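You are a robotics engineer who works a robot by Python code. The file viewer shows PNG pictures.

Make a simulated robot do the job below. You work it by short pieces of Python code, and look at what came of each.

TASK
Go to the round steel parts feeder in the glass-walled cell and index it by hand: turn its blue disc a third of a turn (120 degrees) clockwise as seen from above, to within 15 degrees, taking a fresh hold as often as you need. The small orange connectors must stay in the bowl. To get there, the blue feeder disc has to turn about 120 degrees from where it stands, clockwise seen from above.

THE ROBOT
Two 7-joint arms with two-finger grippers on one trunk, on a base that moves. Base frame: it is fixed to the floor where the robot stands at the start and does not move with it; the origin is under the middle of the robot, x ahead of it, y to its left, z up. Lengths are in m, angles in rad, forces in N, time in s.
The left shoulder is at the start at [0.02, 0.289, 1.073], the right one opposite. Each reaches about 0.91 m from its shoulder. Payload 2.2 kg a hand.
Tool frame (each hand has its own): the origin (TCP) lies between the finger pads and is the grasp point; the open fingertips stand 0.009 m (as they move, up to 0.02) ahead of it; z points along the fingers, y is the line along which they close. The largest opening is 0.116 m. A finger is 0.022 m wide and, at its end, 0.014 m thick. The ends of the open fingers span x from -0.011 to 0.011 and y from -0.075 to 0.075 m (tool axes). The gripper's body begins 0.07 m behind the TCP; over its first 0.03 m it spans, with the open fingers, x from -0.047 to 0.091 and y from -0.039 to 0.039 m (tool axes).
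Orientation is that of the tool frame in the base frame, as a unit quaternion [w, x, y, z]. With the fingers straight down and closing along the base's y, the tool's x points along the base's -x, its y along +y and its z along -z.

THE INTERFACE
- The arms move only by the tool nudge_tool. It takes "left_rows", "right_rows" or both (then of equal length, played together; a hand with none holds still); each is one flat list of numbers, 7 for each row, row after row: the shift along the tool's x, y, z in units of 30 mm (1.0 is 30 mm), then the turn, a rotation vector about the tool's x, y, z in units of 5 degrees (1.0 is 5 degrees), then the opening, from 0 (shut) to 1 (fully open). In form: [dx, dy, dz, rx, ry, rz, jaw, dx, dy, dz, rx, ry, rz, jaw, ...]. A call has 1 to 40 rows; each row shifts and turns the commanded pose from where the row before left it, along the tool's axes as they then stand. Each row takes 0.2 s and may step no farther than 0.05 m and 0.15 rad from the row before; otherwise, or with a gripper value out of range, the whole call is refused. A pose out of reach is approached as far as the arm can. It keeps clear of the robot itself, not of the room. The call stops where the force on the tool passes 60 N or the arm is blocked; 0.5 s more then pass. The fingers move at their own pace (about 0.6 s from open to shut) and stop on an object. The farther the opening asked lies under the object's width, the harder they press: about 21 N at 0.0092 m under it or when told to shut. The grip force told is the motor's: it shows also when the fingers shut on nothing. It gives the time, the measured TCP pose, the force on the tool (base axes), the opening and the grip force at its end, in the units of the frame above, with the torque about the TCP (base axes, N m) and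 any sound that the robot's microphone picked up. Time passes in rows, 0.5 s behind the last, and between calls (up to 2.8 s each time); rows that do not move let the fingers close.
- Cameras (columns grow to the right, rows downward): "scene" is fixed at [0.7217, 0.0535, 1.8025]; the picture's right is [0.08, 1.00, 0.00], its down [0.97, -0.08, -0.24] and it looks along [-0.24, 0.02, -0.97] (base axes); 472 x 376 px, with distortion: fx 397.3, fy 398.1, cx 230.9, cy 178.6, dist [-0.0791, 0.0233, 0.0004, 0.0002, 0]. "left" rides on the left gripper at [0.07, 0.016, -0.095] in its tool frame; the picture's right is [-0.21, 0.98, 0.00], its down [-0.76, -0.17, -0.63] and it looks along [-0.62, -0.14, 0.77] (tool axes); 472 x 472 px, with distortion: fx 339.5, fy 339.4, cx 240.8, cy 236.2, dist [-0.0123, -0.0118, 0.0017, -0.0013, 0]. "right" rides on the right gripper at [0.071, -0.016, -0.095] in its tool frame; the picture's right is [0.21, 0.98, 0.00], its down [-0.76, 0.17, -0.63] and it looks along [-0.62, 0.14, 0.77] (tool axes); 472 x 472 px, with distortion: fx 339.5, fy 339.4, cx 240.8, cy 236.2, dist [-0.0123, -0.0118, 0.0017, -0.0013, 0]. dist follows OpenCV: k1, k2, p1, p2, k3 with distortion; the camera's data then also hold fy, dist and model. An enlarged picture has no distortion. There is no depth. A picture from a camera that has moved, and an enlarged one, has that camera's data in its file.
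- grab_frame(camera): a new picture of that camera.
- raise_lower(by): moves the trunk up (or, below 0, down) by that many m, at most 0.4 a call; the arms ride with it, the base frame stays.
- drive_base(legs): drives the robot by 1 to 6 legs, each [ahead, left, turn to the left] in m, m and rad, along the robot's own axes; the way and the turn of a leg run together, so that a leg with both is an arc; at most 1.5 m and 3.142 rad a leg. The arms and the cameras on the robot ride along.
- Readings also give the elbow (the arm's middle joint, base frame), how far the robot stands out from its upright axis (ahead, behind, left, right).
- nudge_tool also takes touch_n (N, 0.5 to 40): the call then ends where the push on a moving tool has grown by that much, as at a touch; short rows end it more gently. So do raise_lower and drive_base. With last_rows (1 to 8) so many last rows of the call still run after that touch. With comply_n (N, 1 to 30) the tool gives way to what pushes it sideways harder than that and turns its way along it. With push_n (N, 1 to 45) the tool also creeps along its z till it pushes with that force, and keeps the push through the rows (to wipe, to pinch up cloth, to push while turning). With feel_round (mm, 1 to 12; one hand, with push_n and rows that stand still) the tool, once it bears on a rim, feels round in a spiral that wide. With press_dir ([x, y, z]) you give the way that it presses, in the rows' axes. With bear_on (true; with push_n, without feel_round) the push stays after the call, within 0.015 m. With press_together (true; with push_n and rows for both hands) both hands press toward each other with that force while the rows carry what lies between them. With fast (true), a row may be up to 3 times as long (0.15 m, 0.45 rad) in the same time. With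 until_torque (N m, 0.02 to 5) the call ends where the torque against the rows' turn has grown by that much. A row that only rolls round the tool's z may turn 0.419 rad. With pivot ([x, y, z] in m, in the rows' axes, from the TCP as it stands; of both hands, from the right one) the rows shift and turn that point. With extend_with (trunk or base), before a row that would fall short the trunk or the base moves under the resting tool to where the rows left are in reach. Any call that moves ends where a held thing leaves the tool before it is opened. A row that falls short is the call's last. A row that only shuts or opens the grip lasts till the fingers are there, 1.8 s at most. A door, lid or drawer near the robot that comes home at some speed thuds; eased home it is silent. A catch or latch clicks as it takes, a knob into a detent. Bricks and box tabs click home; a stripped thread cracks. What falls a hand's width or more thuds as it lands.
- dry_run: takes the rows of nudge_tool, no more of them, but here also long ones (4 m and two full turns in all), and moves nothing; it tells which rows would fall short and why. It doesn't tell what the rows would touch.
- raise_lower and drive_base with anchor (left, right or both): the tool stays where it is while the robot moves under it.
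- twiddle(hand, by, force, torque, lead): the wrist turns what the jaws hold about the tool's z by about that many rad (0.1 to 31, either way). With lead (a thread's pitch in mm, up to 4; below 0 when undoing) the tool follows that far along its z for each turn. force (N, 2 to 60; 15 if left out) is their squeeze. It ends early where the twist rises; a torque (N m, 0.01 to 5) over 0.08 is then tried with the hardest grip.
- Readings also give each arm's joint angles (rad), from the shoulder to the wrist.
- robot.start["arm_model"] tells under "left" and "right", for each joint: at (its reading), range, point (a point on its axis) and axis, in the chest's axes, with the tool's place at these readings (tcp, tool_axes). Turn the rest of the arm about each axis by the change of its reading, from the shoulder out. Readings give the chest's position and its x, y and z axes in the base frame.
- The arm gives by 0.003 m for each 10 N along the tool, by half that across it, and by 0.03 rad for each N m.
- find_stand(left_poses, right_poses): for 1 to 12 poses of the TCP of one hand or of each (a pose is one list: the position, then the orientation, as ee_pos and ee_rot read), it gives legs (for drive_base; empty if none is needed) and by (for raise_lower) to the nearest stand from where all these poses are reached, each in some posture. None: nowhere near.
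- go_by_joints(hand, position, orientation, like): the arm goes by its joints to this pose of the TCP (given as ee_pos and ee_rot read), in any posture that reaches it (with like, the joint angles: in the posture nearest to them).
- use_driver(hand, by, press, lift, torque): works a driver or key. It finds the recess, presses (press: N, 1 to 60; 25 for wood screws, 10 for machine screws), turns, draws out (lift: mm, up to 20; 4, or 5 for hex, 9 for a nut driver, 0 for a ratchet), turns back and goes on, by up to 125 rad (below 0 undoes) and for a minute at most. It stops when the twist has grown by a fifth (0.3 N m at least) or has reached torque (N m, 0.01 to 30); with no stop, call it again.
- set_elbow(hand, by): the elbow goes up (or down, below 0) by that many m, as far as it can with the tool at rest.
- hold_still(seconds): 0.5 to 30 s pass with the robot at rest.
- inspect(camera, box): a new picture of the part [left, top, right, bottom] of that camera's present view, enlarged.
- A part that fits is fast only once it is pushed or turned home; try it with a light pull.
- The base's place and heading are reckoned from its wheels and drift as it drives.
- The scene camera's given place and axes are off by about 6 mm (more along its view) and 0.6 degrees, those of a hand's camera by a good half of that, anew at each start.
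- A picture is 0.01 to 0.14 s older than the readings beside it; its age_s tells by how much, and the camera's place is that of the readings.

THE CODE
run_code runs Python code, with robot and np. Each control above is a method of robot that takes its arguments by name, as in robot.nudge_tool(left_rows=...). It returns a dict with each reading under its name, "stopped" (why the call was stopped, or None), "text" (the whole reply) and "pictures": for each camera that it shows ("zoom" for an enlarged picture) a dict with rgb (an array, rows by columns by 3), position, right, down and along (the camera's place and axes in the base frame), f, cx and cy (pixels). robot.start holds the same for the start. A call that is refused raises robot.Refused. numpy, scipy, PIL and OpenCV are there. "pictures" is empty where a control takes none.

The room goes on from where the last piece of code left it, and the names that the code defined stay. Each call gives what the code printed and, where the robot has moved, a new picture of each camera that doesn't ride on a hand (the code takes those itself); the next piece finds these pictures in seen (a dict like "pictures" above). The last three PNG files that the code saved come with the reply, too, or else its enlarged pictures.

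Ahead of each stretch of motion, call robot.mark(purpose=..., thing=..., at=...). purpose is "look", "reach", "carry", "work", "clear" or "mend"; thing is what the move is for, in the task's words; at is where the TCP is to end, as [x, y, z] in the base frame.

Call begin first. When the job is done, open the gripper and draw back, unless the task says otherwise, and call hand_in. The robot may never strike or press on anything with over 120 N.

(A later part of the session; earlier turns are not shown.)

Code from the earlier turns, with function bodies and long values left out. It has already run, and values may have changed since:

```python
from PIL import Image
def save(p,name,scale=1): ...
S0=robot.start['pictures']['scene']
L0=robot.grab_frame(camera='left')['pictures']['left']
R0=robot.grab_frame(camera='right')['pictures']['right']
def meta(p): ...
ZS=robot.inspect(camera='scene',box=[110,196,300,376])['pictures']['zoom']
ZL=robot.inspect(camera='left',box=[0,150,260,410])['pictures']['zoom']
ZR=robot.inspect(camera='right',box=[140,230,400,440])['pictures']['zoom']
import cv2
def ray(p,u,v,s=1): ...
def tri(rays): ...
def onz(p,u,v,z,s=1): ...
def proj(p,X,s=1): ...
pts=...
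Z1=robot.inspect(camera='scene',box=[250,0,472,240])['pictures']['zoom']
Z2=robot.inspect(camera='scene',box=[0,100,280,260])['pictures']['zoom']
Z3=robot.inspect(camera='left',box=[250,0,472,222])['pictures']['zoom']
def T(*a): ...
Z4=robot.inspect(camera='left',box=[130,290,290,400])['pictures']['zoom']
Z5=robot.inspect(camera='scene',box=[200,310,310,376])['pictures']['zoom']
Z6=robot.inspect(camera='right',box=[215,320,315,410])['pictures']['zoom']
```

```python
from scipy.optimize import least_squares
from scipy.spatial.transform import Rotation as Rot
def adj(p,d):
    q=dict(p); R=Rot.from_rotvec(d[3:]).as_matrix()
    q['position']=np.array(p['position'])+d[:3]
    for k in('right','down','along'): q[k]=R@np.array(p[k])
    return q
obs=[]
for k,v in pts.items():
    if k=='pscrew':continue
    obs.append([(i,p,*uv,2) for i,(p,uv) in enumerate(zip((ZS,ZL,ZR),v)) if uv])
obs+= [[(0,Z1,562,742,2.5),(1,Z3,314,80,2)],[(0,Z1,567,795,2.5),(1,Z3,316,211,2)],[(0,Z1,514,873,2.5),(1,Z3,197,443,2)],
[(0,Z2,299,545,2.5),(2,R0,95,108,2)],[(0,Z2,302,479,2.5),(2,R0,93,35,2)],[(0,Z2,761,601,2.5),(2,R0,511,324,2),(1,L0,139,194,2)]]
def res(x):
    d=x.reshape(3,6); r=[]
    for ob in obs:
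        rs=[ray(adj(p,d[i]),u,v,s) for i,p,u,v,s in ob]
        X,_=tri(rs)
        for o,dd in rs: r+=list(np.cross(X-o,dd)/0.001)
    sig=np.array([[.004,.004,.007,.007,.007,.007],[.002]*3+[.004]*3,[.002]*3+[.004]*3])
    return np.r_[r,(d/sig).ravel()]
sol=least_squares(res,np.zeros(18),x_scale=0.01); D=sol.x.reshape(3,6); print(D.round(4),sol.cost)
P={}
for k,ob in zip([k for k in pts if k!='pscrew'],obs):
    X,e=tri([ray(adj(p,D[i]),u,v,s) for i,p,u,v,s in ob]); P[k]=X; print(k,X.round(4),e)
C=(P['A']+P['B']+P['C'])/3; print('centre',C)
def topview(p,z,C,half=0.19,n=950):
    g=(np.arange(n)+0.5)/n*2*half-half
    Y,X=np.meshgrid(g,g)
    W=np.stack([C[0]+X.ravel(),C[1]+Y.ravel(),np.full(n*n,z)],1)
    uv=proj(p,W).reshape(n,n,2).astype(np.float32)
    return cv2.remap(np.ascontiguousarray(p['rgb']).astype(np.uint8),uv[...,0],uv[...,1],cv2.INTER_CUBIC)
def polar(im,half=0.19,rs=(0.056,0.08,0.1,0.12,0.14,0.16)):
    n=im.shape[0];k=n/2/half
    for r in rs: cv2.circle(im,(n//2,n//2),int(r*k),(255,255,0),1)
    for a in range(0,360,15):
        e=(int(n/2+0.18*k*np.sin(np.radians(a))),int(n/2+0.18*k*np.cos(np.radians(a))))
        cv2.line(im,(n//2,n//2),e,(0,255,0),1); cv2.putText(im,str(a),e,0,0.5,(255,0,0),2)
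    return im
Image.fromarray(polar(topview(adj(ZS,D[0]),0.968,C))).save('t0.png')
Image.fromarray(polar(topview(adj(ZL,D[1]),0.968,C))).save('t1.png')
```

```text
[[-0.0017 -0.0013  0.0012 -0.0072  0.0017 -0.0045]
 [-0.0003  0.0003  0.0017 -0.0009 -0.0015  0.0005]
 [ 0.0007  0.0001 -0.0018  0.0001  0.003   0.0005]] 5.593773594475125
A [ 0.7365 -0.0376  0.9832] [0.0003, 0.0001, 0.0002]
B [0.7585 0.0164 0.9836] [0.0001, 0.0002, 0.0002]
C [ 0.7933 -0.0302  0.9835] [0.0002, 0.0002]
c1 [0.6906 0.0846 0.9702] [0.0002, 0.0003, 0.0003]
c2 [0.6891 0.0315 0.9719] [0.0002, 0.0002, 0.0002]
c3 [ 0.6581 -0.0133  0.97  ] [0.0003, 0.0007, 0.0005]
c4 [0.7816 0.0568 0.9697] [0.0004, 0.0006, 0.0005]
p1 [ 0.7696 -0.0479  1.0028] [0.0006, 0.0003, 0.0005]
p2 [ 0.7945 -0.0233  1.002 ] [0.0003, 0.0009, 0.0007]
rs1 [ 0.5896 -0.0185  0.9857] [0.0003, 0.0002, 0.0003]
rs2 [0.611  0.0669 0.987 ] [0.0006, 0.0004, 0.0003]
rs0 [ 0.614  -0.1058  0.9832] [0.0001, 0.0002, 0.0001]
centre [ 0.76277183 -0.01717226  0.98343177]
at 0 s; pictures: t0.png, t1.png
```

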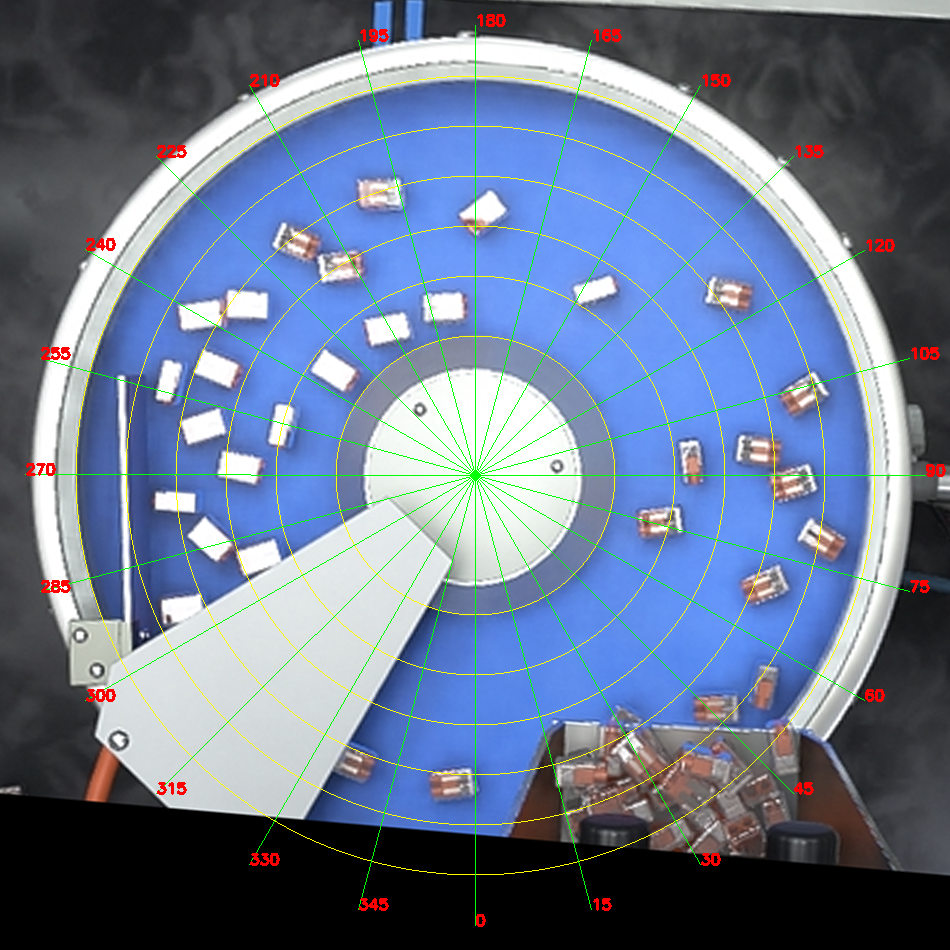

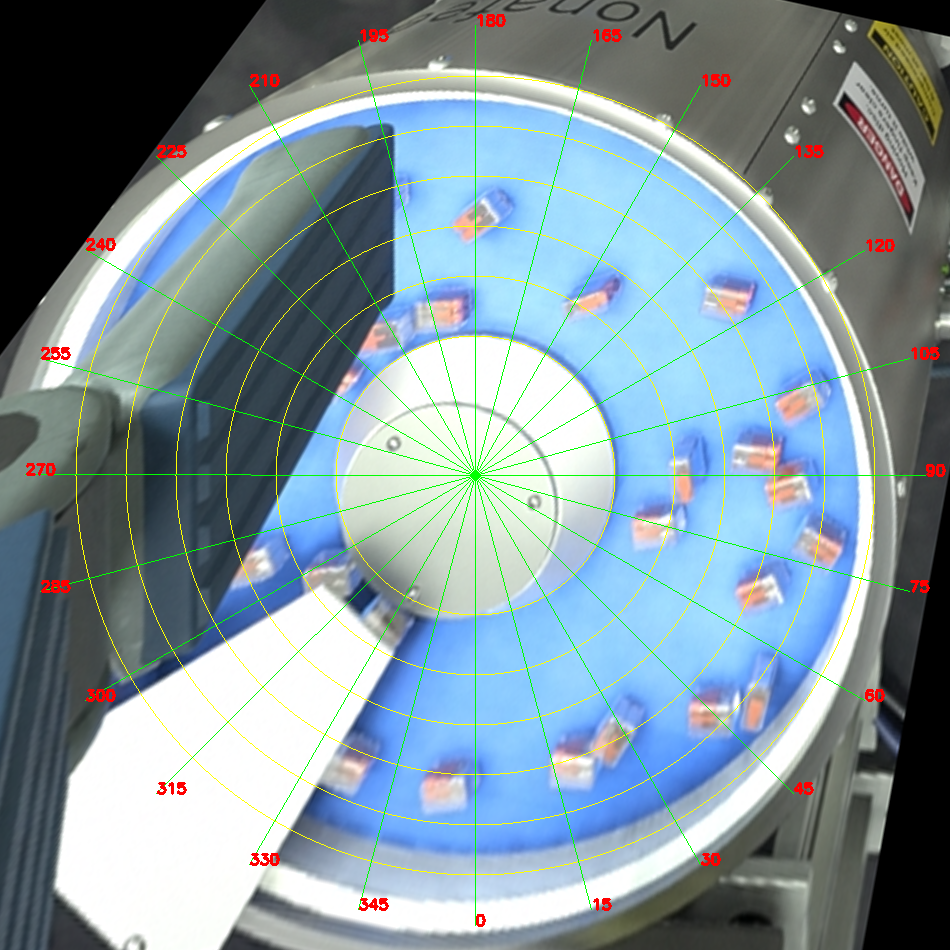

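```python
def Rq(q): return Rot.from_quat([q[1],q[2],q[3],q[0]])
def rows_from(p,R,poses,jaws):
    out=[]
    for (p2,R2),j in zip(poses,jaws):
        out+=list(R.inv().apply(p2-p)/0.03)+list(np.degrees((R.inv()*R2).as_rotvec())/5)+[float(j)]
        p,R=p2,R2
    return [float(v) for v in out]
def toolR(yaw,lean):
    a=np.radians(yaw);l=np.radians(lean);h=np.array([np.cos(a),np.sin(a),0]);up=np.array([0,0,1.])
    z=-(up*np.cos(l)+h*np.sin(l)); x=h*np.cos(l)-up*np.sin(l)
    return Rot.from_matrix(np.stack([x,np.cross(z,x),z],1))
polys=[[(357,181),(399,177),(403,206),(361,210)],[(460,217),(492,191),(508,213),(476,237)],[(317,259),(357,250),(364,277),(323,285)],[(423,294),(466,291),(468,320),(425,322)],[(364,320),(405,311),(411,338),(370,347)]]
E=[]
for pl in polys:
    pl=np.array(pl,float)
    for i in range(4):
        for t in np.linspace(0,1,12): E.append(pl[i]*(1-t)+pl[(i+1)%4]*t)
E=(np.array(E)[:,::-1]-475)/2500
def clear(c,yaw):
    a=np.radians(yaw);h=np.array([np.cos(a),np.sin(a)]);n=np.array([-h[1],h[0]])
    d=np.abs(np.stack([(E-c)@h,(E-c)@n],1))-[0.012,0.014]
    return (np.linalg.norm(np.maximum(d,0),axis=1)+np.minimum(d.max(1),0)).min()
for yaw in range(195,300,10):
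    best=max((clear(r*np.array([np.cos(np.radians(a)),np.sin(np.radians(a))]),yaw),r,a) for r in np.arange(.08,.11,.001) for a in np.arange(185,203,.5))
    print(yaw,np.round(best,4))
st=robot.start
p0=np.array(st['left_ee_pos']);Rl=Rq(st['left_ee_rot'])
off=np.array([0.08,-0.16,0])
for yaw in (255,270):
    Rs=toolR(yaw,15); tip=np.array([C[0]+0.094*np.cos(np.radians(193)),C[1]+0.094*np.sin(np.radians(193)),0.967])
    ps=tip-Rs.apply([0,0,0.02])
    poses=[(ps+[0,0,0.06]-off,Rs),(ps-off,Rs)]
    for a in range(10,131,10):
        Q=Rot.from_euler('z',-a,degrees=True); poses.append((C+Q.apply(ps-C)-off,Q*Rs))
    print(robot.dry_run(left_rows=rows_from(p0,Rl,poses,[0]*len(poses)))['text'])
```

```text
195 [5.70e-03 9.30e-02 1.95e+02]
205 [5.400e-03 9.400e-02 1.935e+02]
215 [4.600e-03 9.400e-02 1.945e+02]
225 [3.100e-03 9.500e-02 1.935e+02]
235 [1.70e-03 9.50e-02 1.93e+02]
245 [1.10e-03 9.40e-02 1.93e+02]
255 [9.000e-04 9.300e-02 1.945e+02]
265 [2.100e-03 9.300e-02 1.945e+02]
275 [3.800e-03 9.400e-02 1.975e+02]
285 [3.70e-03 9.30e-02 1.95e+02]
295 [3.60e-03 9.30e-02 1.97e+02]
every row is in reach
every row is in reach
at 0 s; pictures: scene
```

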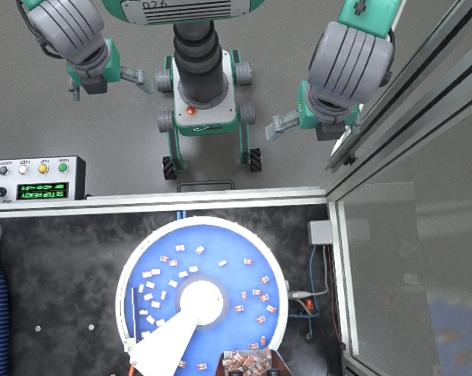

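```python
robot.mark(purpose='reach',thing='round steel parts feeder',at=[0.589,0.04,1.212])
r=robot.drive_base(legs=[[0.08,-0.16,0.0]])
print(r['text'])
ZL1=robot.inspect(camera='left',box=[40,100,400,400])['pictures']['zoom']; save(ZL1,'zl1.png',2); print(meta(ZL1))
R1=robot.grab_frame(camera='right')['pictures']['right']; save(R1,'r1.png',2)
```

```text
time: 2.2
left_ee_pos: [0.5894, 0.0386, 1.2123]
left_ee_rot: [-0.001, -0.002, 1.0, 0.001]
left_contact_force: [0.5, 0.8, 0.4]
left_ft_torque: [0.02, 0.0, 0.05]
left_opening: 0.1145
left_grasp_force: 0.0
left_joint angles: [2.686, 0.202, 0.6, 1.257, -0.41, -1.593, 0.483]
left_elbow: [0.2836, 0.1813, 1.3833]
right_ee_pos: [0.4574, -0.3015, 1.1504]
right_ee_rot: [0.0, -0.001, 1.0, 0.0]
right_contact_force: [0.3, -0.9, 0.6]
right_ft_torque: [0.0, 0.03, 0.02]
right_opening: 0.1144
right_grasp_force: 0.0
right_joint angles: [2.967, 0.185, 0.616, 1.824, -0.262, -1.288, 0.67]
right_elbow: [0.1928, -0.4982, 1.4239]
trunk travel left (down, up): [-0.217, 0.273]
robot x, y, heading: [0.0823, -0.1632, 0.006]
stands out: [0.561, 0.301, 0.423, 0.409]
chest position: [0.086, -0.1627, 1.0723]
chest axes: [[1.0, 0.0027, -0.0032], [-0.0027, 1.0, 0.0006], [0.0032, -0.0006, 1.0]]
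{'position': [0.5192, 0.0531, 1.3058], 'right': [0.2116, 0.9774, 0.0026], 'down': [0.7569, -0.1656, 0.6322], 'along': [0.6183, -0.1318, -0.7748], 'f': 441.1, 'cx': 262.9, 'cy': 218.4, 'age_s': 0.049}
at 2 s; pictures: scene, zl1.png, r1.png
```

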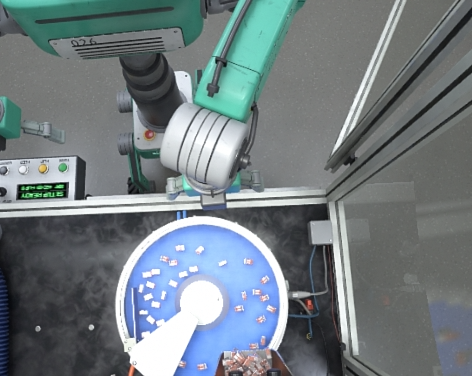

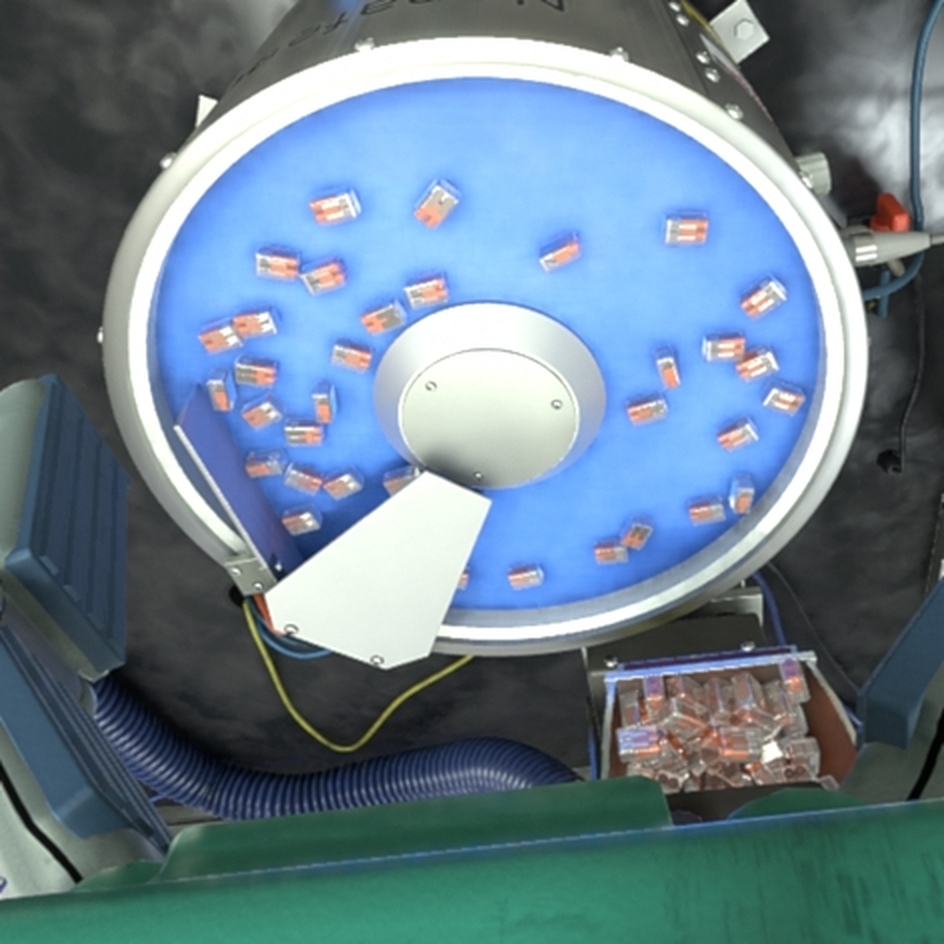

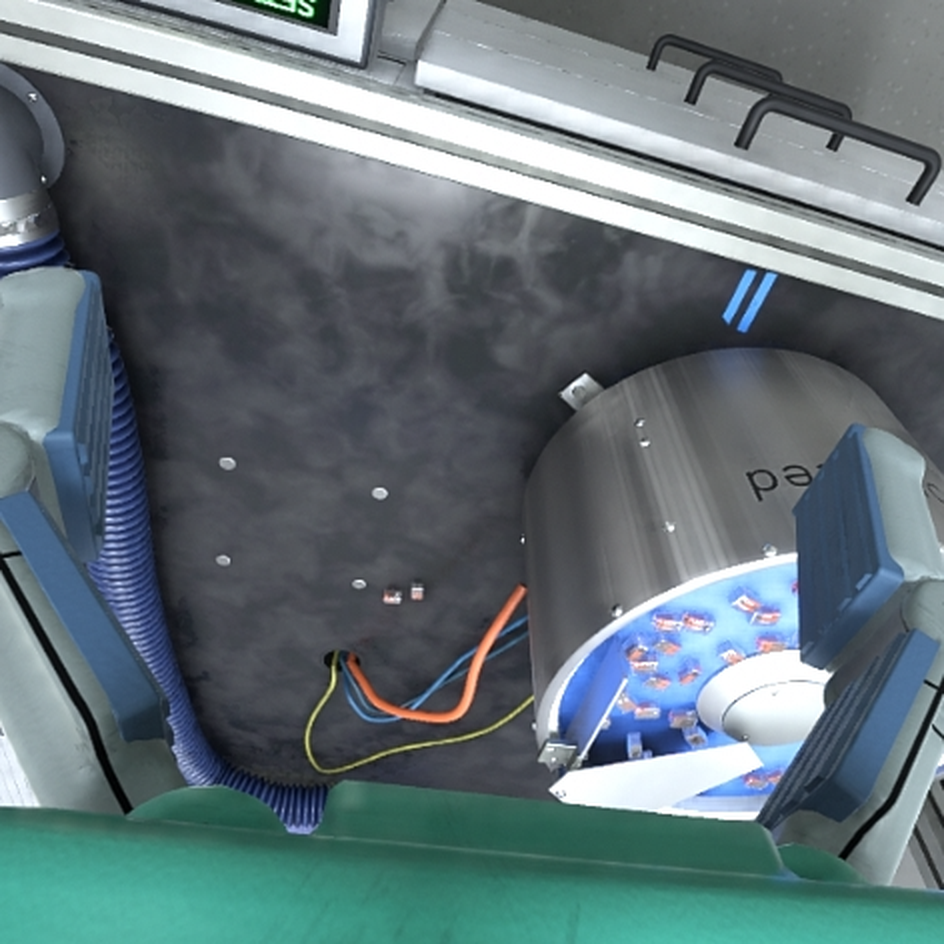

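```python
q=adj(ZL1,D[1])
for k,uv in {'A':(431,385),'B':(557,404),'C':(478,476),'p1':(425,470),'p2':(491,501),'c1':(686,231),'c3':(436,205)}.items():
    print(k,(onz(q,*uv,P[k][2],2)-P[k]).round(4))
zs=adj(ZS,D[0])
print('blade tip',T((q,176,427,2),(zs,174,378,2),(adj(R1,D[2]),626,678,2)))
print('hopper lip',T((q,590,673,2),(adj(Z4,D[1]),191,662,2),(adj(Z5,D[0]),182,492,2)),T((q,816,652,2),(adj(Z4,D[1]),578,627,2)))
Image.fromarray(polar(topview(q,0.968,C))).save('t1.png')
```

```text
A [ 0.003  -0.0001  0.    ]
B [ 0.0033 -0.0003  0.    ]
C [ 0.004  -0.0002  0.    ]
p1 [ 0.0023 -0.0005  0.    ]
p2 [ 0.0037 -0.0002  0.    ]
c1 [ 0.0043 -0.0008  0.    ]
c3 [ 0.0038 -0.0012  0.    ]
blade tip (array([ 0.724 , -0.1501,  0.999 ]), [0.0023, 0.0007, 0.0019])
hopper lip (array([0.8443, 0.0162, 1.072 ]), [0.0039, 0.0014, 0.0026]) (array([0.8477, 0.1093, 1.0733]), [0.0008, 0.0008])
at 2 s; pictures: t1.png
```

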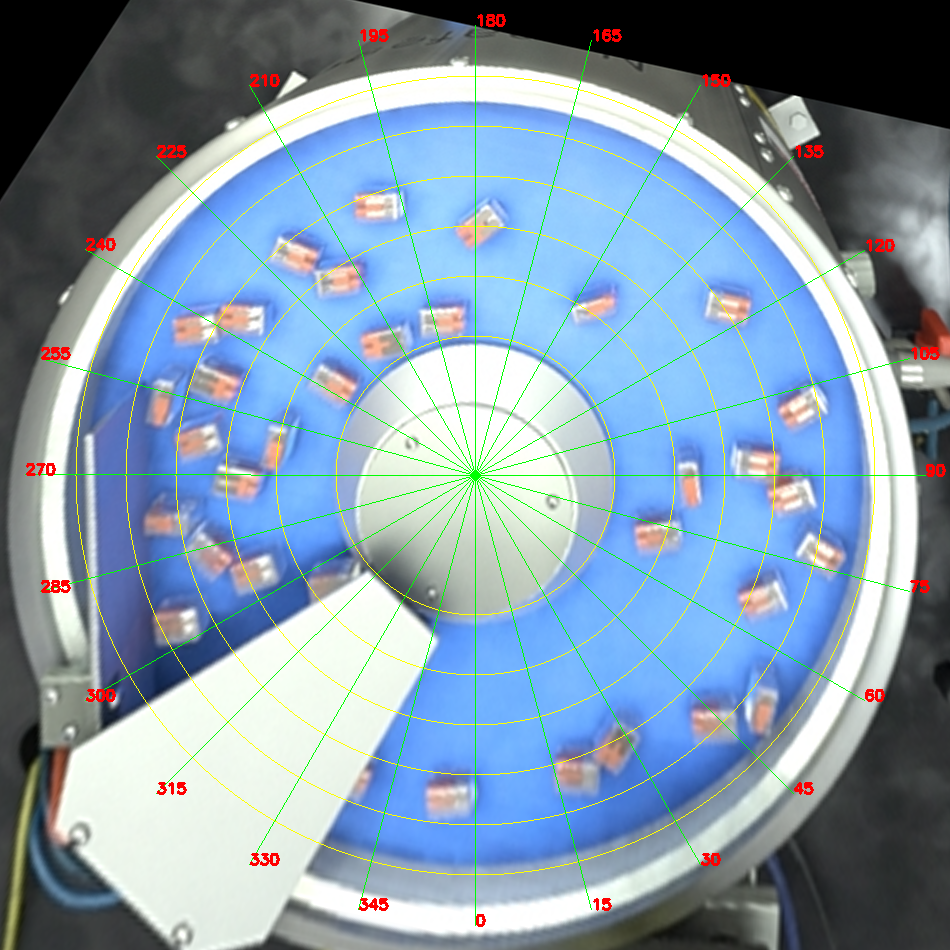

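```python
C1=C+np.array([0.0033,-0.0003,0]); ZD=0.964
def pol(r_,a,z,c=None):
    c=C1 if c is None else c
    return np.array([c[0]+r_*np.cos(np.radians(a)),c[1]+r_*np.sin(np.radians(a)),z])
def ease(n,k=2):
    w=np.ones(n)
    for i in range(k): w[i]=w[-1-i]=(i+1)/(k+1)
    return np.cumsum(w)/w.sum()
Rs=toolR(280,12); tip=pol(0.094,196,ZD+0.002)
ps=tip-Rs.apply([0,0,0.02]); ph=ps+[0,0,0.035]
p0=np.array(r['left_ee_pos']);Rl=Rq(r['left_ee_rot'])
dv=(Rl.inv()*Rs).as_rotvec(); print(np.linalg.norm(dv))
ctrl=ph+[0,0,0.10]
poses=[((1-s)**2*p0+2*s*(1-s)*ctrl+s*s*ph,Rl*Rot.from_rotvec(dv*s)) for s in ease(15)]
rows=rows_from(p0,Rl,poses,np.clip(1-np.arange(1,16)/8,0,1))
d=robot.dry_run(left_rows=rows); print(d['text'])
if 'every row' in d['text']:
    robot.mark(purpose='reach',thing='blue feeder disc',at=ps.tolist())
    r=robot.nudge_tool(left_rows=rows); print(r['text'],ph)
    L2=robot.grab_frame(camera='left')['pictures']['left']; save(L2,'l2.png',2)
    ZL2=robot.inspect(camera='left',box=[130,80,350,300])['pictures']['zoom']; save(ZL2,'zl2.png',2)
    ZR2=robot.inspect(camera='right',box=[270,250,440,420])['pictures']['zoom']; save(ZR2,'zr2.png',2)
```

```text
1.7505102720751915
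every row is in reach
time: 6.3
left_ee_pos: [0.6744, -0.0468, 1.0216]
left_ee_rot: [-0.069, 0.76, -0.642, -0.08]
left_contact_force: [-0.1, -0.8, 0.3]
left_ft_torque: [-0.01, -0.01, 0.03]
left_opening: 0.0001
left_grasp_force: 16.7
left_joint angles: [2.354, -0.241, 0.288, 1.065, -0.229, -1.372, 2.166]
left_elbow: [0.3687, 0.0295, 1.2999]
right_ee_pos: [0.4573, -0.3013, 1.1503]
right_ee_rot: [0.0, -0.001, 1.0, 0.0]
right_contact_force: [-0.1, 0.5, -0.3]
right_ft_torque: [-0.01, -0.02, 0.0]
right_opening: 0.1144
right_grasp_force: 0.1
right_joint angles: [2.969, 0.185, 0.616, 1.826, -0.262, -1.286, 0.67]
right_elbow: [0.188, -0.4962, 1.4232]
left joints allow a turn about the tool's z of: [5.585, -0.524]
trunk travel left (down, up): [-0.217, 0.273]
robot x, y, heading: [0.0823, -0.1631, 0.006]
stands out: [0.653, 0.301, 0.357, 0.409]
chest position: [0.0865, -0.1629, 1.0725]
chest axes: [[1.0, 0.0027, -0.0036], [-0.0027, 1.0, 0.0008], [0.0036, -0.0008, 1.0]] [ 0.6764353  -0.04747723  1.02056295]
at 6 s; pictures: scene, l2.png, zl2.png, zr2.png
```

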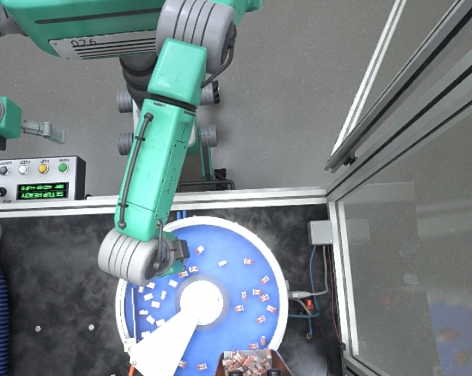

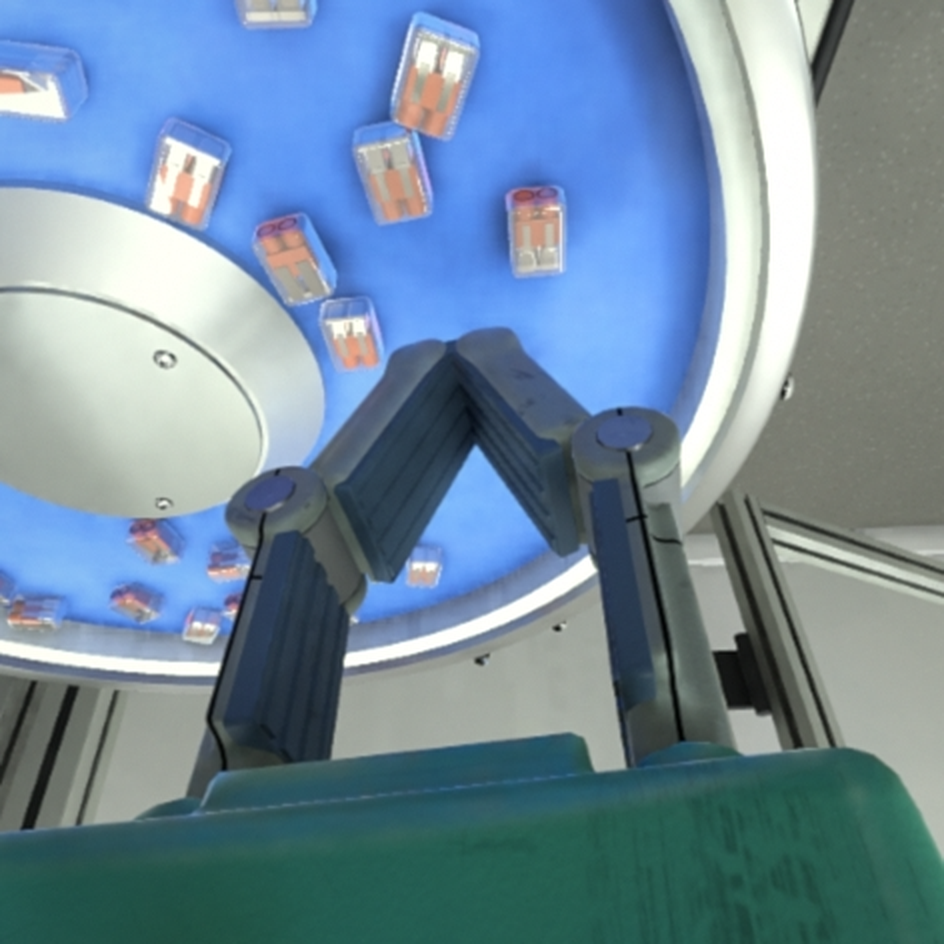

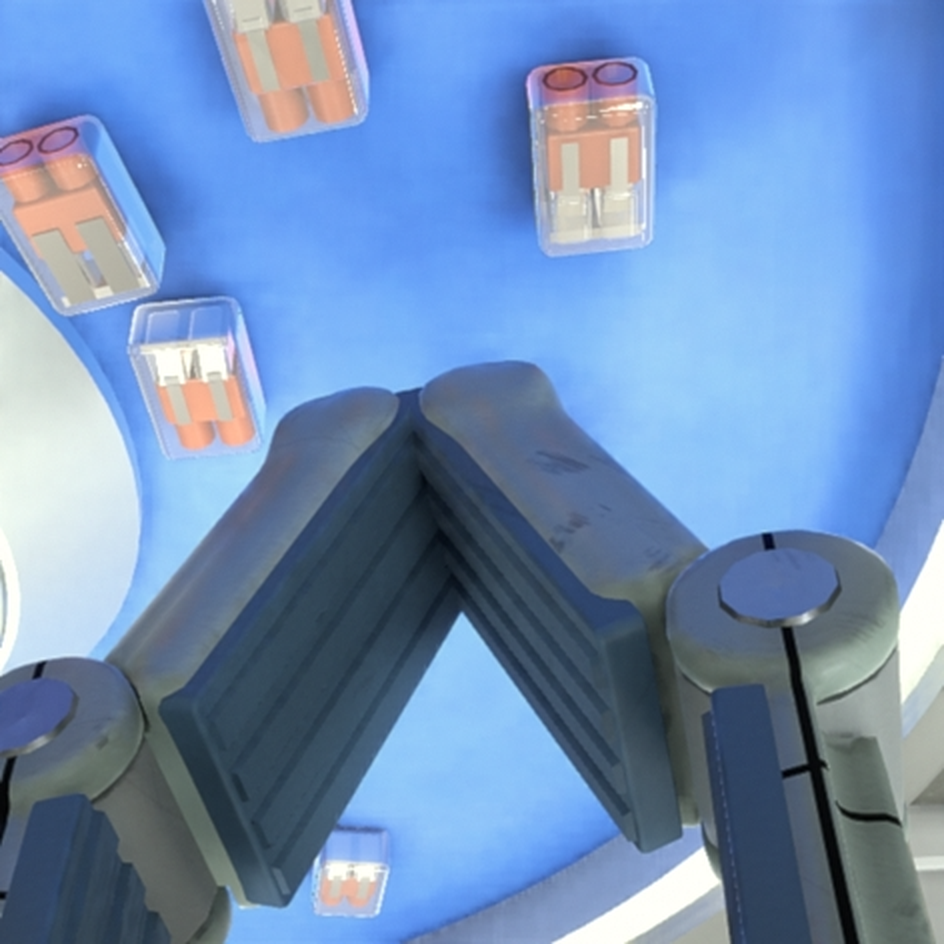

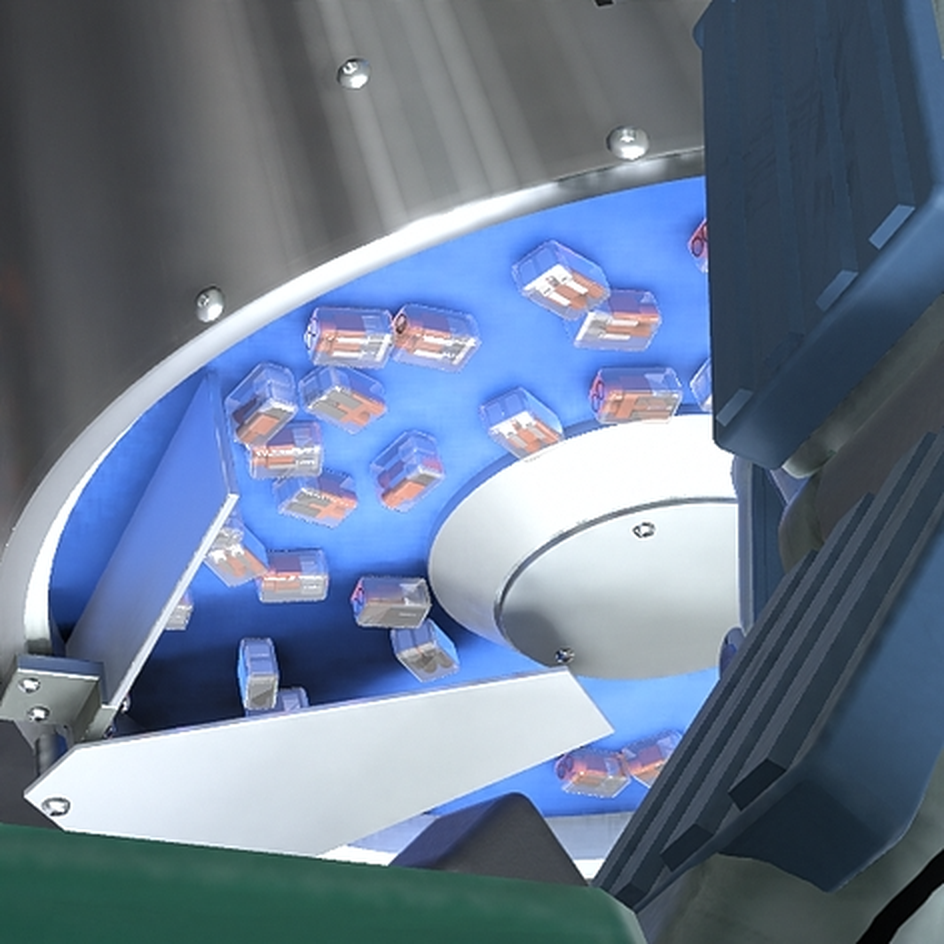

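```python
pc=np.array(r['left_ee_pos']);Rc=Rq(r['left_ee_rot'])
def intool(p,u,v,x,s=2):
    o,d=ray(p,u,v,s); o=Rc.inv().apply(o-pc); d=Rc.inv().apply(d); return (o+d*(x-o[0])/d[0]).round(4)
for n,uv in {'mid':(410,390),'tipL':(355,387),'outL':(278,425),'tipR':(500,361),'outR':(548,385),'sideL':(108,660),'sideR':(705,550),'knR':(780,588),'knR out':(898,600)}.items(): print(n,intool(ZL2,*uv,0.010))
print('A',onz(L2,164,359,P['A'][2],2)-P['A'],'B',onz(L2,163,503,P['B'][2],2)-P['B'])
print(T((L2,164,359,2),(ZL1,431,385,2)),T((L2,163,503,2),(ZL1,557,404,2)))
im=topview(L2,0.971,tip,half=0.06,n=900)
def tp(X): return (int(450+(X[1]-tip[1])*7500),int(450+(X[0]-tip[0])*7500))
for hw,col in((0.012,(255,0,0)),(0.017,(255,255,0))):
    cs=[tip+Rs.apply([a*0.011,b*hw,0]) for a,b in((1,1),(1,-1),(-1,-1),(-1,1))]
    cv2.polylines(im,[np.array([tp(c) for c in cs])],True,col,2)
for e in E: cv2.circle(im,tp(C1[:2]+e),2,(0,255,0),-1)
Image.fromarray(im).save('t2.png')
```

```text
mid [ 0.01   -0.004   0.0219]
tipL [ 0.01   -0.0094  0.0246]
outL [ 0.01   -0.0163  0.0202]
tipR [0.01   0.0043 0.024 ]
outR [0.01   0.0085 0.0178]
sideL [ 0.01   -0.0262 -0.0112]
sideR [ 0.01    0.0187 -0.0107]
knR [ 0.01    0.023  -0.0165]
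knR out [ 0.01    0.0301 -0.0199]
A [ 0.00777141 -0.0010242   0.        ] B [ 0.00702323 -0.00346986  0.        ]
(array([ 0.7425, -0.0381,  0.9809]), [0.0026, 0.0026]) (array([0.7654, 0.0156, 0.9802]), [0.0022, 0.0022])
at 6 s; pictures: t2.png
```

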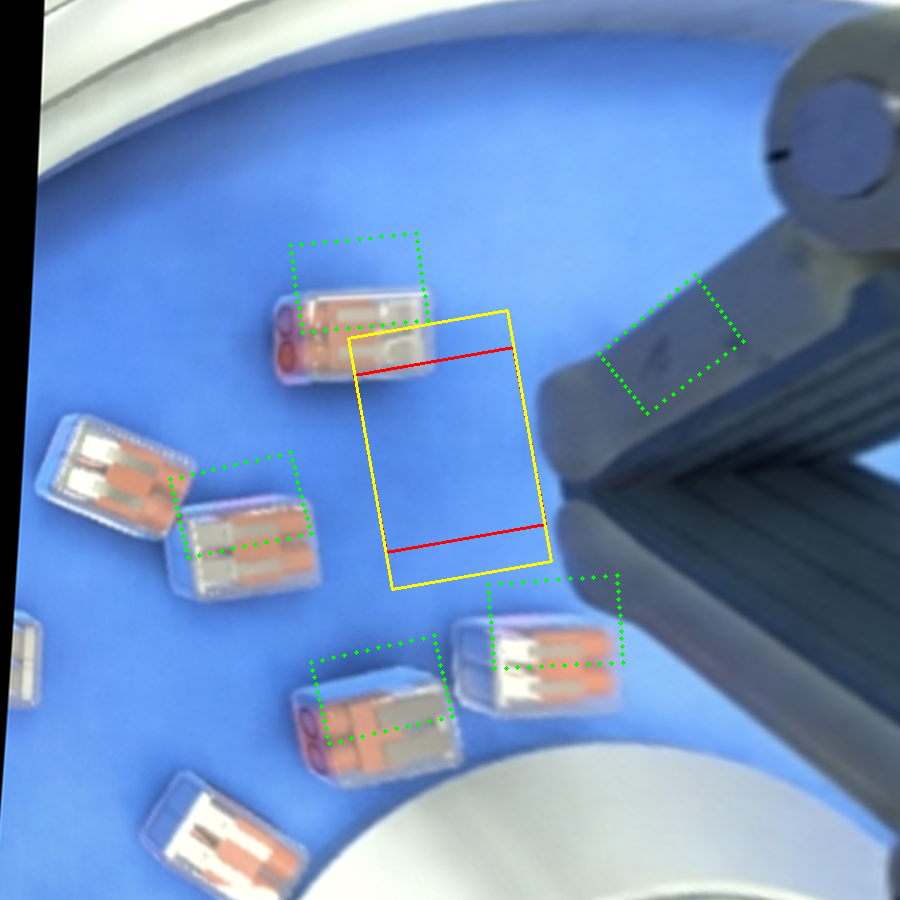

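```python
def camR(p): return np.stack([p['right'],p['down'],p['along']],1)
def adjc(p,d,drift=None):
    M=camR(p); q=adj(p,np.r_[M@d[:3],M@d[3:]])
    if drift is not None: q['position']=q['position']+np.r_[drift,0]
    return q
names=[k for k in pts if k!='pscrew']
obs2=[[(i,p,u,v,s,True) for i,p,u,v,s in ob] for ob in obs]
for k,uv in {'A':(431,385),'B':(557,404),'C':(478,476),'p1':(425,470),'p2':(491,501),'c1':(686,231),'c3':(436,205),'rs1':(364,45),'rs0':(167,160),'rs2':(620,55)}.items(): obs2[names.index(k)].append((1,ZL1,*uv,2,False))
for k,uv in {'A':(164,359),'B':(163,503),'rs1':(786,387),'rs2':(559,626)}.items(): obs2[names.index(k)].append((1,L2,*uv,2,False)) if k!='rs2' else None
for k,uv in {'A':(644,530),'C':(564,656),'p1':(566,670),'p2':(614,731),'rs0':(628,143)}.items(): obs2[names.index(k)].append((2,ZR2,*uv,2,False))
def pts2(x):
    d=x[:18].reshape(3,6);out=[]
    for ob in obs2:
        rs=[ray(adjc(p,d[i],x[18:20] if old else None),u,v,s) for i,p,u,v,s,old in ob]; out.append((tri(rs)[0],rs))
    return out
def res2(x):
    d=x[:18].reshape(3,6); rr=[]
    for X,rs in pts2(x):
        for o,dd in rs: rr+=list(np.cross(X-o,dd)/0.0007)
    rr.append(intool(adjc(ZL2,d[1]),410,390,0.010)[1]/0.0005) if False else None
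    o,dd=ray(adjc(ZL2,d[1]),410,390,2); o=Rc.inv().apply(o-pc); dd=Rc.inv().apply(dd); m=o+dd*(0.01-o[0])/dd[0]
    rr+= [m[1]/0.0005,(m[2]-0.017)/0.003]
    sig=np.array([[.004,.004,.007,.007,.007,.007],[.002]*3+[.004]*3,[.002]*3+[.004]*3])
    return np.r_[rr,(d/sig).ravel(),x[18:20]/0.004]
s2=least_squares(res2,np.zeros(20),x_scale=0.01); print(s2.x.round(4),s2.cost)
D2=s2.x[:18].reshape(3,6); DR=s2.x[18:]
P2={k:X for k,(X,_) in zip(names,pts2(s2.x))}
C2=(P2['A']+P2['B']+P2['C'])/3; print(C2,C1,{k:v.round(4) for k,v in P2.items()})
tip2=pol(0.0935,195,ZD,C2)
im=topview(adjc(L2,D2[1]),C2[2]-0.0125,tip,half=0.06,n=900)
cs=[tip2+Rs.apply([a*0.011,b*0.014,0]) for a,b in((1,1),(1,-1),(-1,-1),(-1,1))]
cv2.polylines(im,[np.array([tp(c) for c in cs])],True,(255,0,0),2)
for e in E: cv2.circle(im,tp(C2[:2]+e),2,(0,255,0),-1)
Image.fromarray(im).save('t2.png')
```

```text
[-0.0011  0.0002 -0.0053 -0.0014 -0.005   0.0092  0.004   0.0007 -0.0024
 -0.0065 -0.0019 -0.0022 -0.0007  0.0015  0.0042  0.0022 -0.0005  0.0022
  0.0016  0.002 ] 25.98878528435208
[ 0.76985533 -0.01530205  0.98221765] [ 0.76607183 -0.01747226  0.98343177] {'A': array([ 0.7429, -0.0358,  0.9821]), 'B': array([0.7657, 0.0184, 0.9823]), 'C': array([ 0.801 , -0.0284,  0.9822]), 'c1': array([0.6976, 0.0871, 0.9684]), 'c2': array([0.6957, 0.0337, 0.9703]), 'c3': array([ 0.6644, -0.0115,  0.9687]), 'c4': array([0.7891, 0.059 , 0.9681]), 'p1': array([ 0.7763, -0.0464,  1.0017]), 'p2': array([ 0.8013, -0.0213,  1.0015]), 'rs1': array([ 0.5952, -0.0167,  0.9845]), 'rs2': array([0.6171, 0.0695, 0.9852]), 'rs0': array([ 0.6192, -0.1042,  0.9823])}
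at 6 s; pictures: t2.png
```

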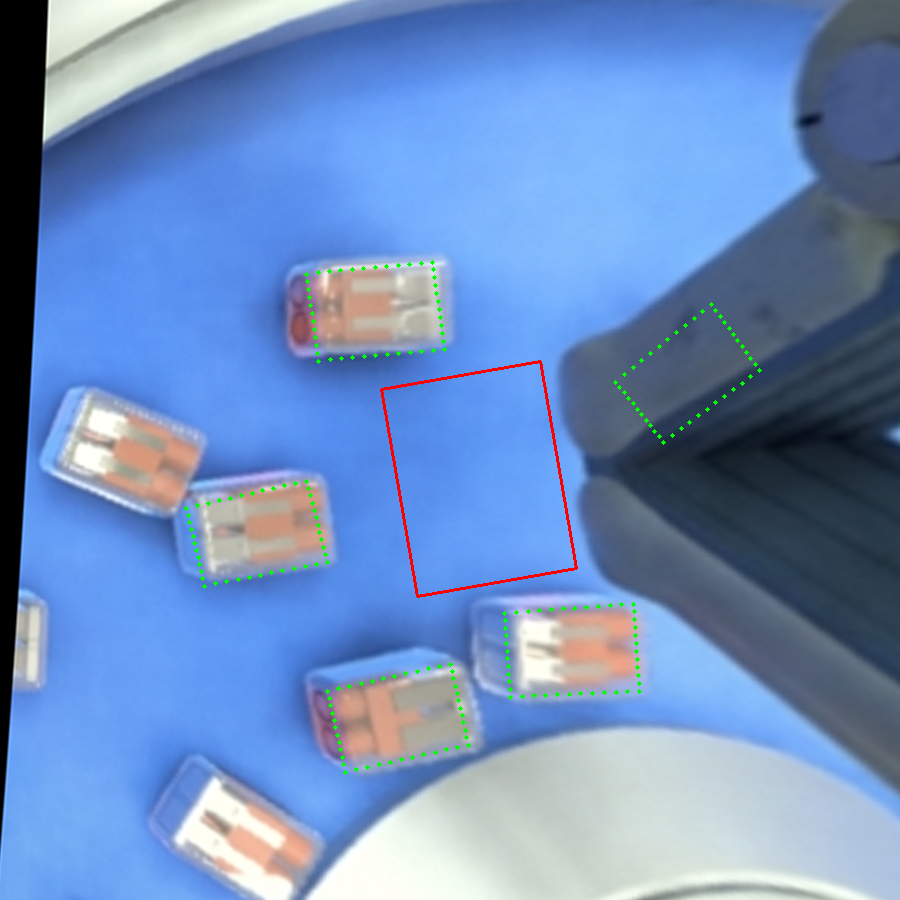

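```python
tip2=pol(0.094,195,0.965,C2)
pt=tip2-Rs.apply([0,0,0.019])
poses=[(np.r_[pc[:2]+(pt[:2]-pc[:2])*f,z],Rs) for f,z in((0.6,1.012),(1,1.002),(1,0.994),(1,0.990),(1,0.987),(1,0.984),(1,0.981),(1,0.978),(1,0.975))]
robot.mark(purpose='reach',thing='blue feeder disc',at=pt.tolist())
r=robot.nudge_tool(left_rows=rows_from(pc,Rc,poses,[0]*len(poses)),touch_n=4); print(r['text'],pt)
L3=robot.grab_frame(camera='left')['pictures']['left']; save(L3,'l3.png',2)
```

```text
time: 9.1
left_ee_pos: [0.6816, -0.0444, 0.9843]
left_ee_rot: [-0.065, 0.763, -0.638, -0.078]
left_contact_force: [-0.3, 0.0, 2.3]
left_ft_torque: [-0.03, 0.02, -0.04]
left_opening: 0.0001
left_grasp_force: 15.4
left_joint angles: [2.302, -0.244, 0.265, 1.089, -0.223, -1.297, 2.175]
left_elbow: [0.3846, 0.0301, 1.2867]
right_ee_pos: [0.4573, -0.3015, 1.1503]
right_ee_rot: [0.0, -0.001, 1.0, 0.0]
right_contact_force: [0.4, -0.9, -0.7]
right_ft_torque: [0.0, 0.01, 0.0]
right_opening: 0.1144
right_grasp_force: 0.1
right_joint angles: [2.967, 0.183, 0.616, 1.824, -0.262, -1.288, 0.67]
right_elbow: [0.188, -0.4962, 1.4232]
left joints allow a turn about the tool's z of: [5.585, -0.524]
trunk travel left (down, up): [-0.217, 0.273]
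robot x, y, heading: [0.0822, -0.1631, 0.006]
stands out: [0.66, 0.301, 0.357, 0.409]
chest position: [0.0863, -0.163, 1.0725]
chest axes: [[1.0, 0.0027, -0.0035], [-0.0027, 1.0, 0.0009], [0.0035, -0.0009, 1.0]]
stopped in row 9 (left hand): the force on the tool changed by as much as was asked; the commanded pose now lies on the row's line, as far along as the tool got [ 0.67974427 -0.04352135  0.9835848 ]
at 9 s; pictures: scene, l3.png
```

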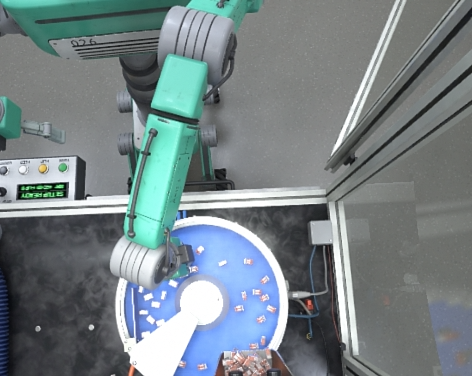

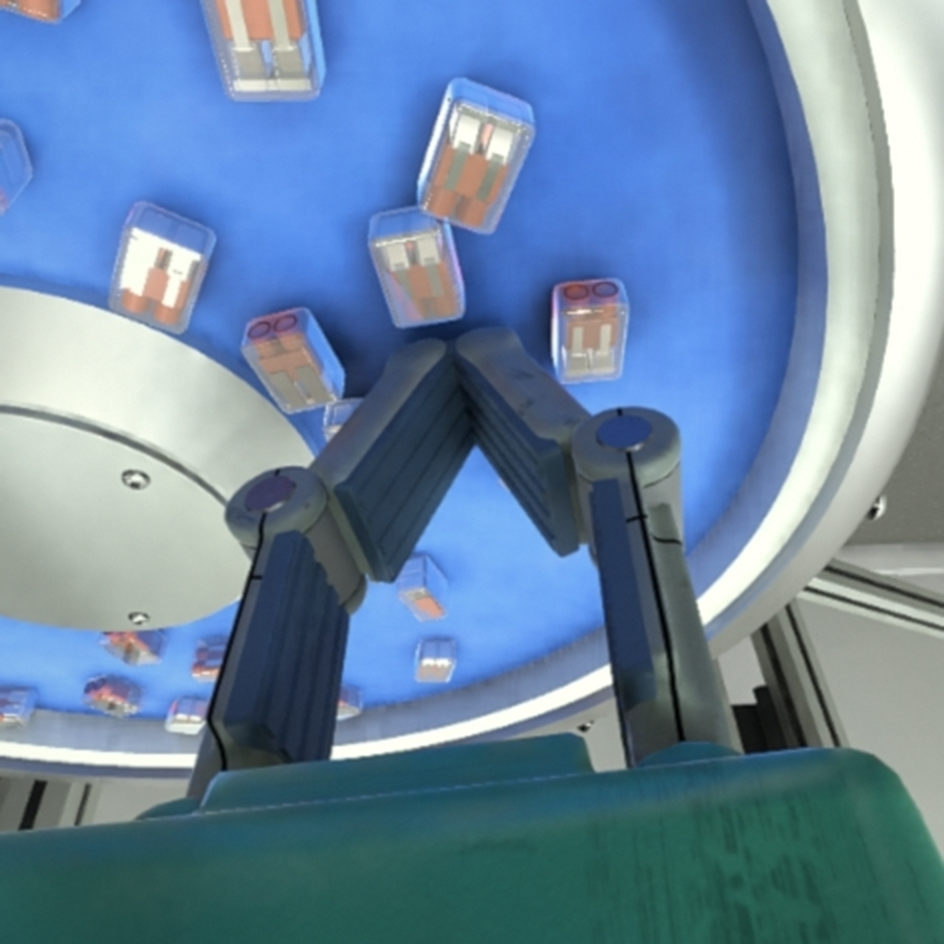

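```python
def arc(r,steps):
    p=np.array(r['left_ee_pos']);R=Rq(r['left_ee_rot'])
    poses=[]
    for a in np.cumsum(steps):
        Q=Rot.from_euler('z',-a,degrees=True); poses.append((C2+Q.apply(p-C2),Q*R))
    return rows_from(p,R,poses,[0]*len(poses)),R.inv().apply([0,0,-1]).tolist(),poses[-1][0]
rT=r
pend=arc(r,[120])[2]
rows,pd,pe=arc(r,[0,0,1,2,4,5,5,5,5,3])
robot.mark(purpose='work',thing='blue feeder disc',at=pend.tolist())
r=robot.nudge_tool(left_rows=rows,push_n=12,press_dir=pd); print(r['text'],pe)
L4=robot.grab_frame(camera='left')['pictures']['left']; save(L4,'l4.png',2)
ZS4=robot.inspect(camera='scene',box=[110,196,300,376])['pictures']['zoom']; save(ZS4,'zs4.png',2)
ZD4=robot.inspect(camera='scene',box=[0,150,90,210])['pictures']['zoom']; Image.fromarray(ZD4['rgb'][::-1,::-1]).save('disp.png')
```

```text
time: 11.5
left_ee_pos: [0.6787, 0.0014, 0.9819]
left_ee_rot: [0.083, -0.572, 0.814, 0.055]
left_contact_force: [-0.7, -1.9, 12.5]
left_ft_torque: [-0.12, -0.01, -0.02]
left_opening: 0.0001
left_grasp_force: 14.6
left_joint angles: [2.389, -0.11, 0.323, 1.312, -0.386, -1.096, 1.71]
left_elbow: [0.3703, 0.0779, 1.3162]
right_ee_pos: [0.4573, -0.3011, 1.1501]
right_ee_rot: [0.0, -0.001, 1.0, 0.0]
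right_contact_force: [-0.3, -0.1, -0.3]
right_ft_torque: [-0.05, 0.02, 0.01]
right_opening: 0.1144
right_grasp_force: 0.0
right_joint angles: [2.965, 0.183, 0.616, 1.822, -0.262, -1.286, 0.67]
right_elbow: [0.1911, -0.4996, 1.4245]
left joints allow a turn about the tool's z of: [5.061, -1.222]
trunk travel left (down, up): [-0.217, 0.273]
robot x, y, heading: [0.0822, -0.1631, 0.006]
stands out: [0.639, 0.301, 0.351, 0.409]
chest position: [0.0845, -0.1632, 1.073]
chest axes: [[1.0, 0.0027, -0.0021], [-0.0026, 1.0, 0.0013], [0.0021, -0.0013, 1.0]] [0.678875   0.00362605 0.9843    ]
at 12 s; pictures: scene, l4.png, zs4.png, disp.png
```

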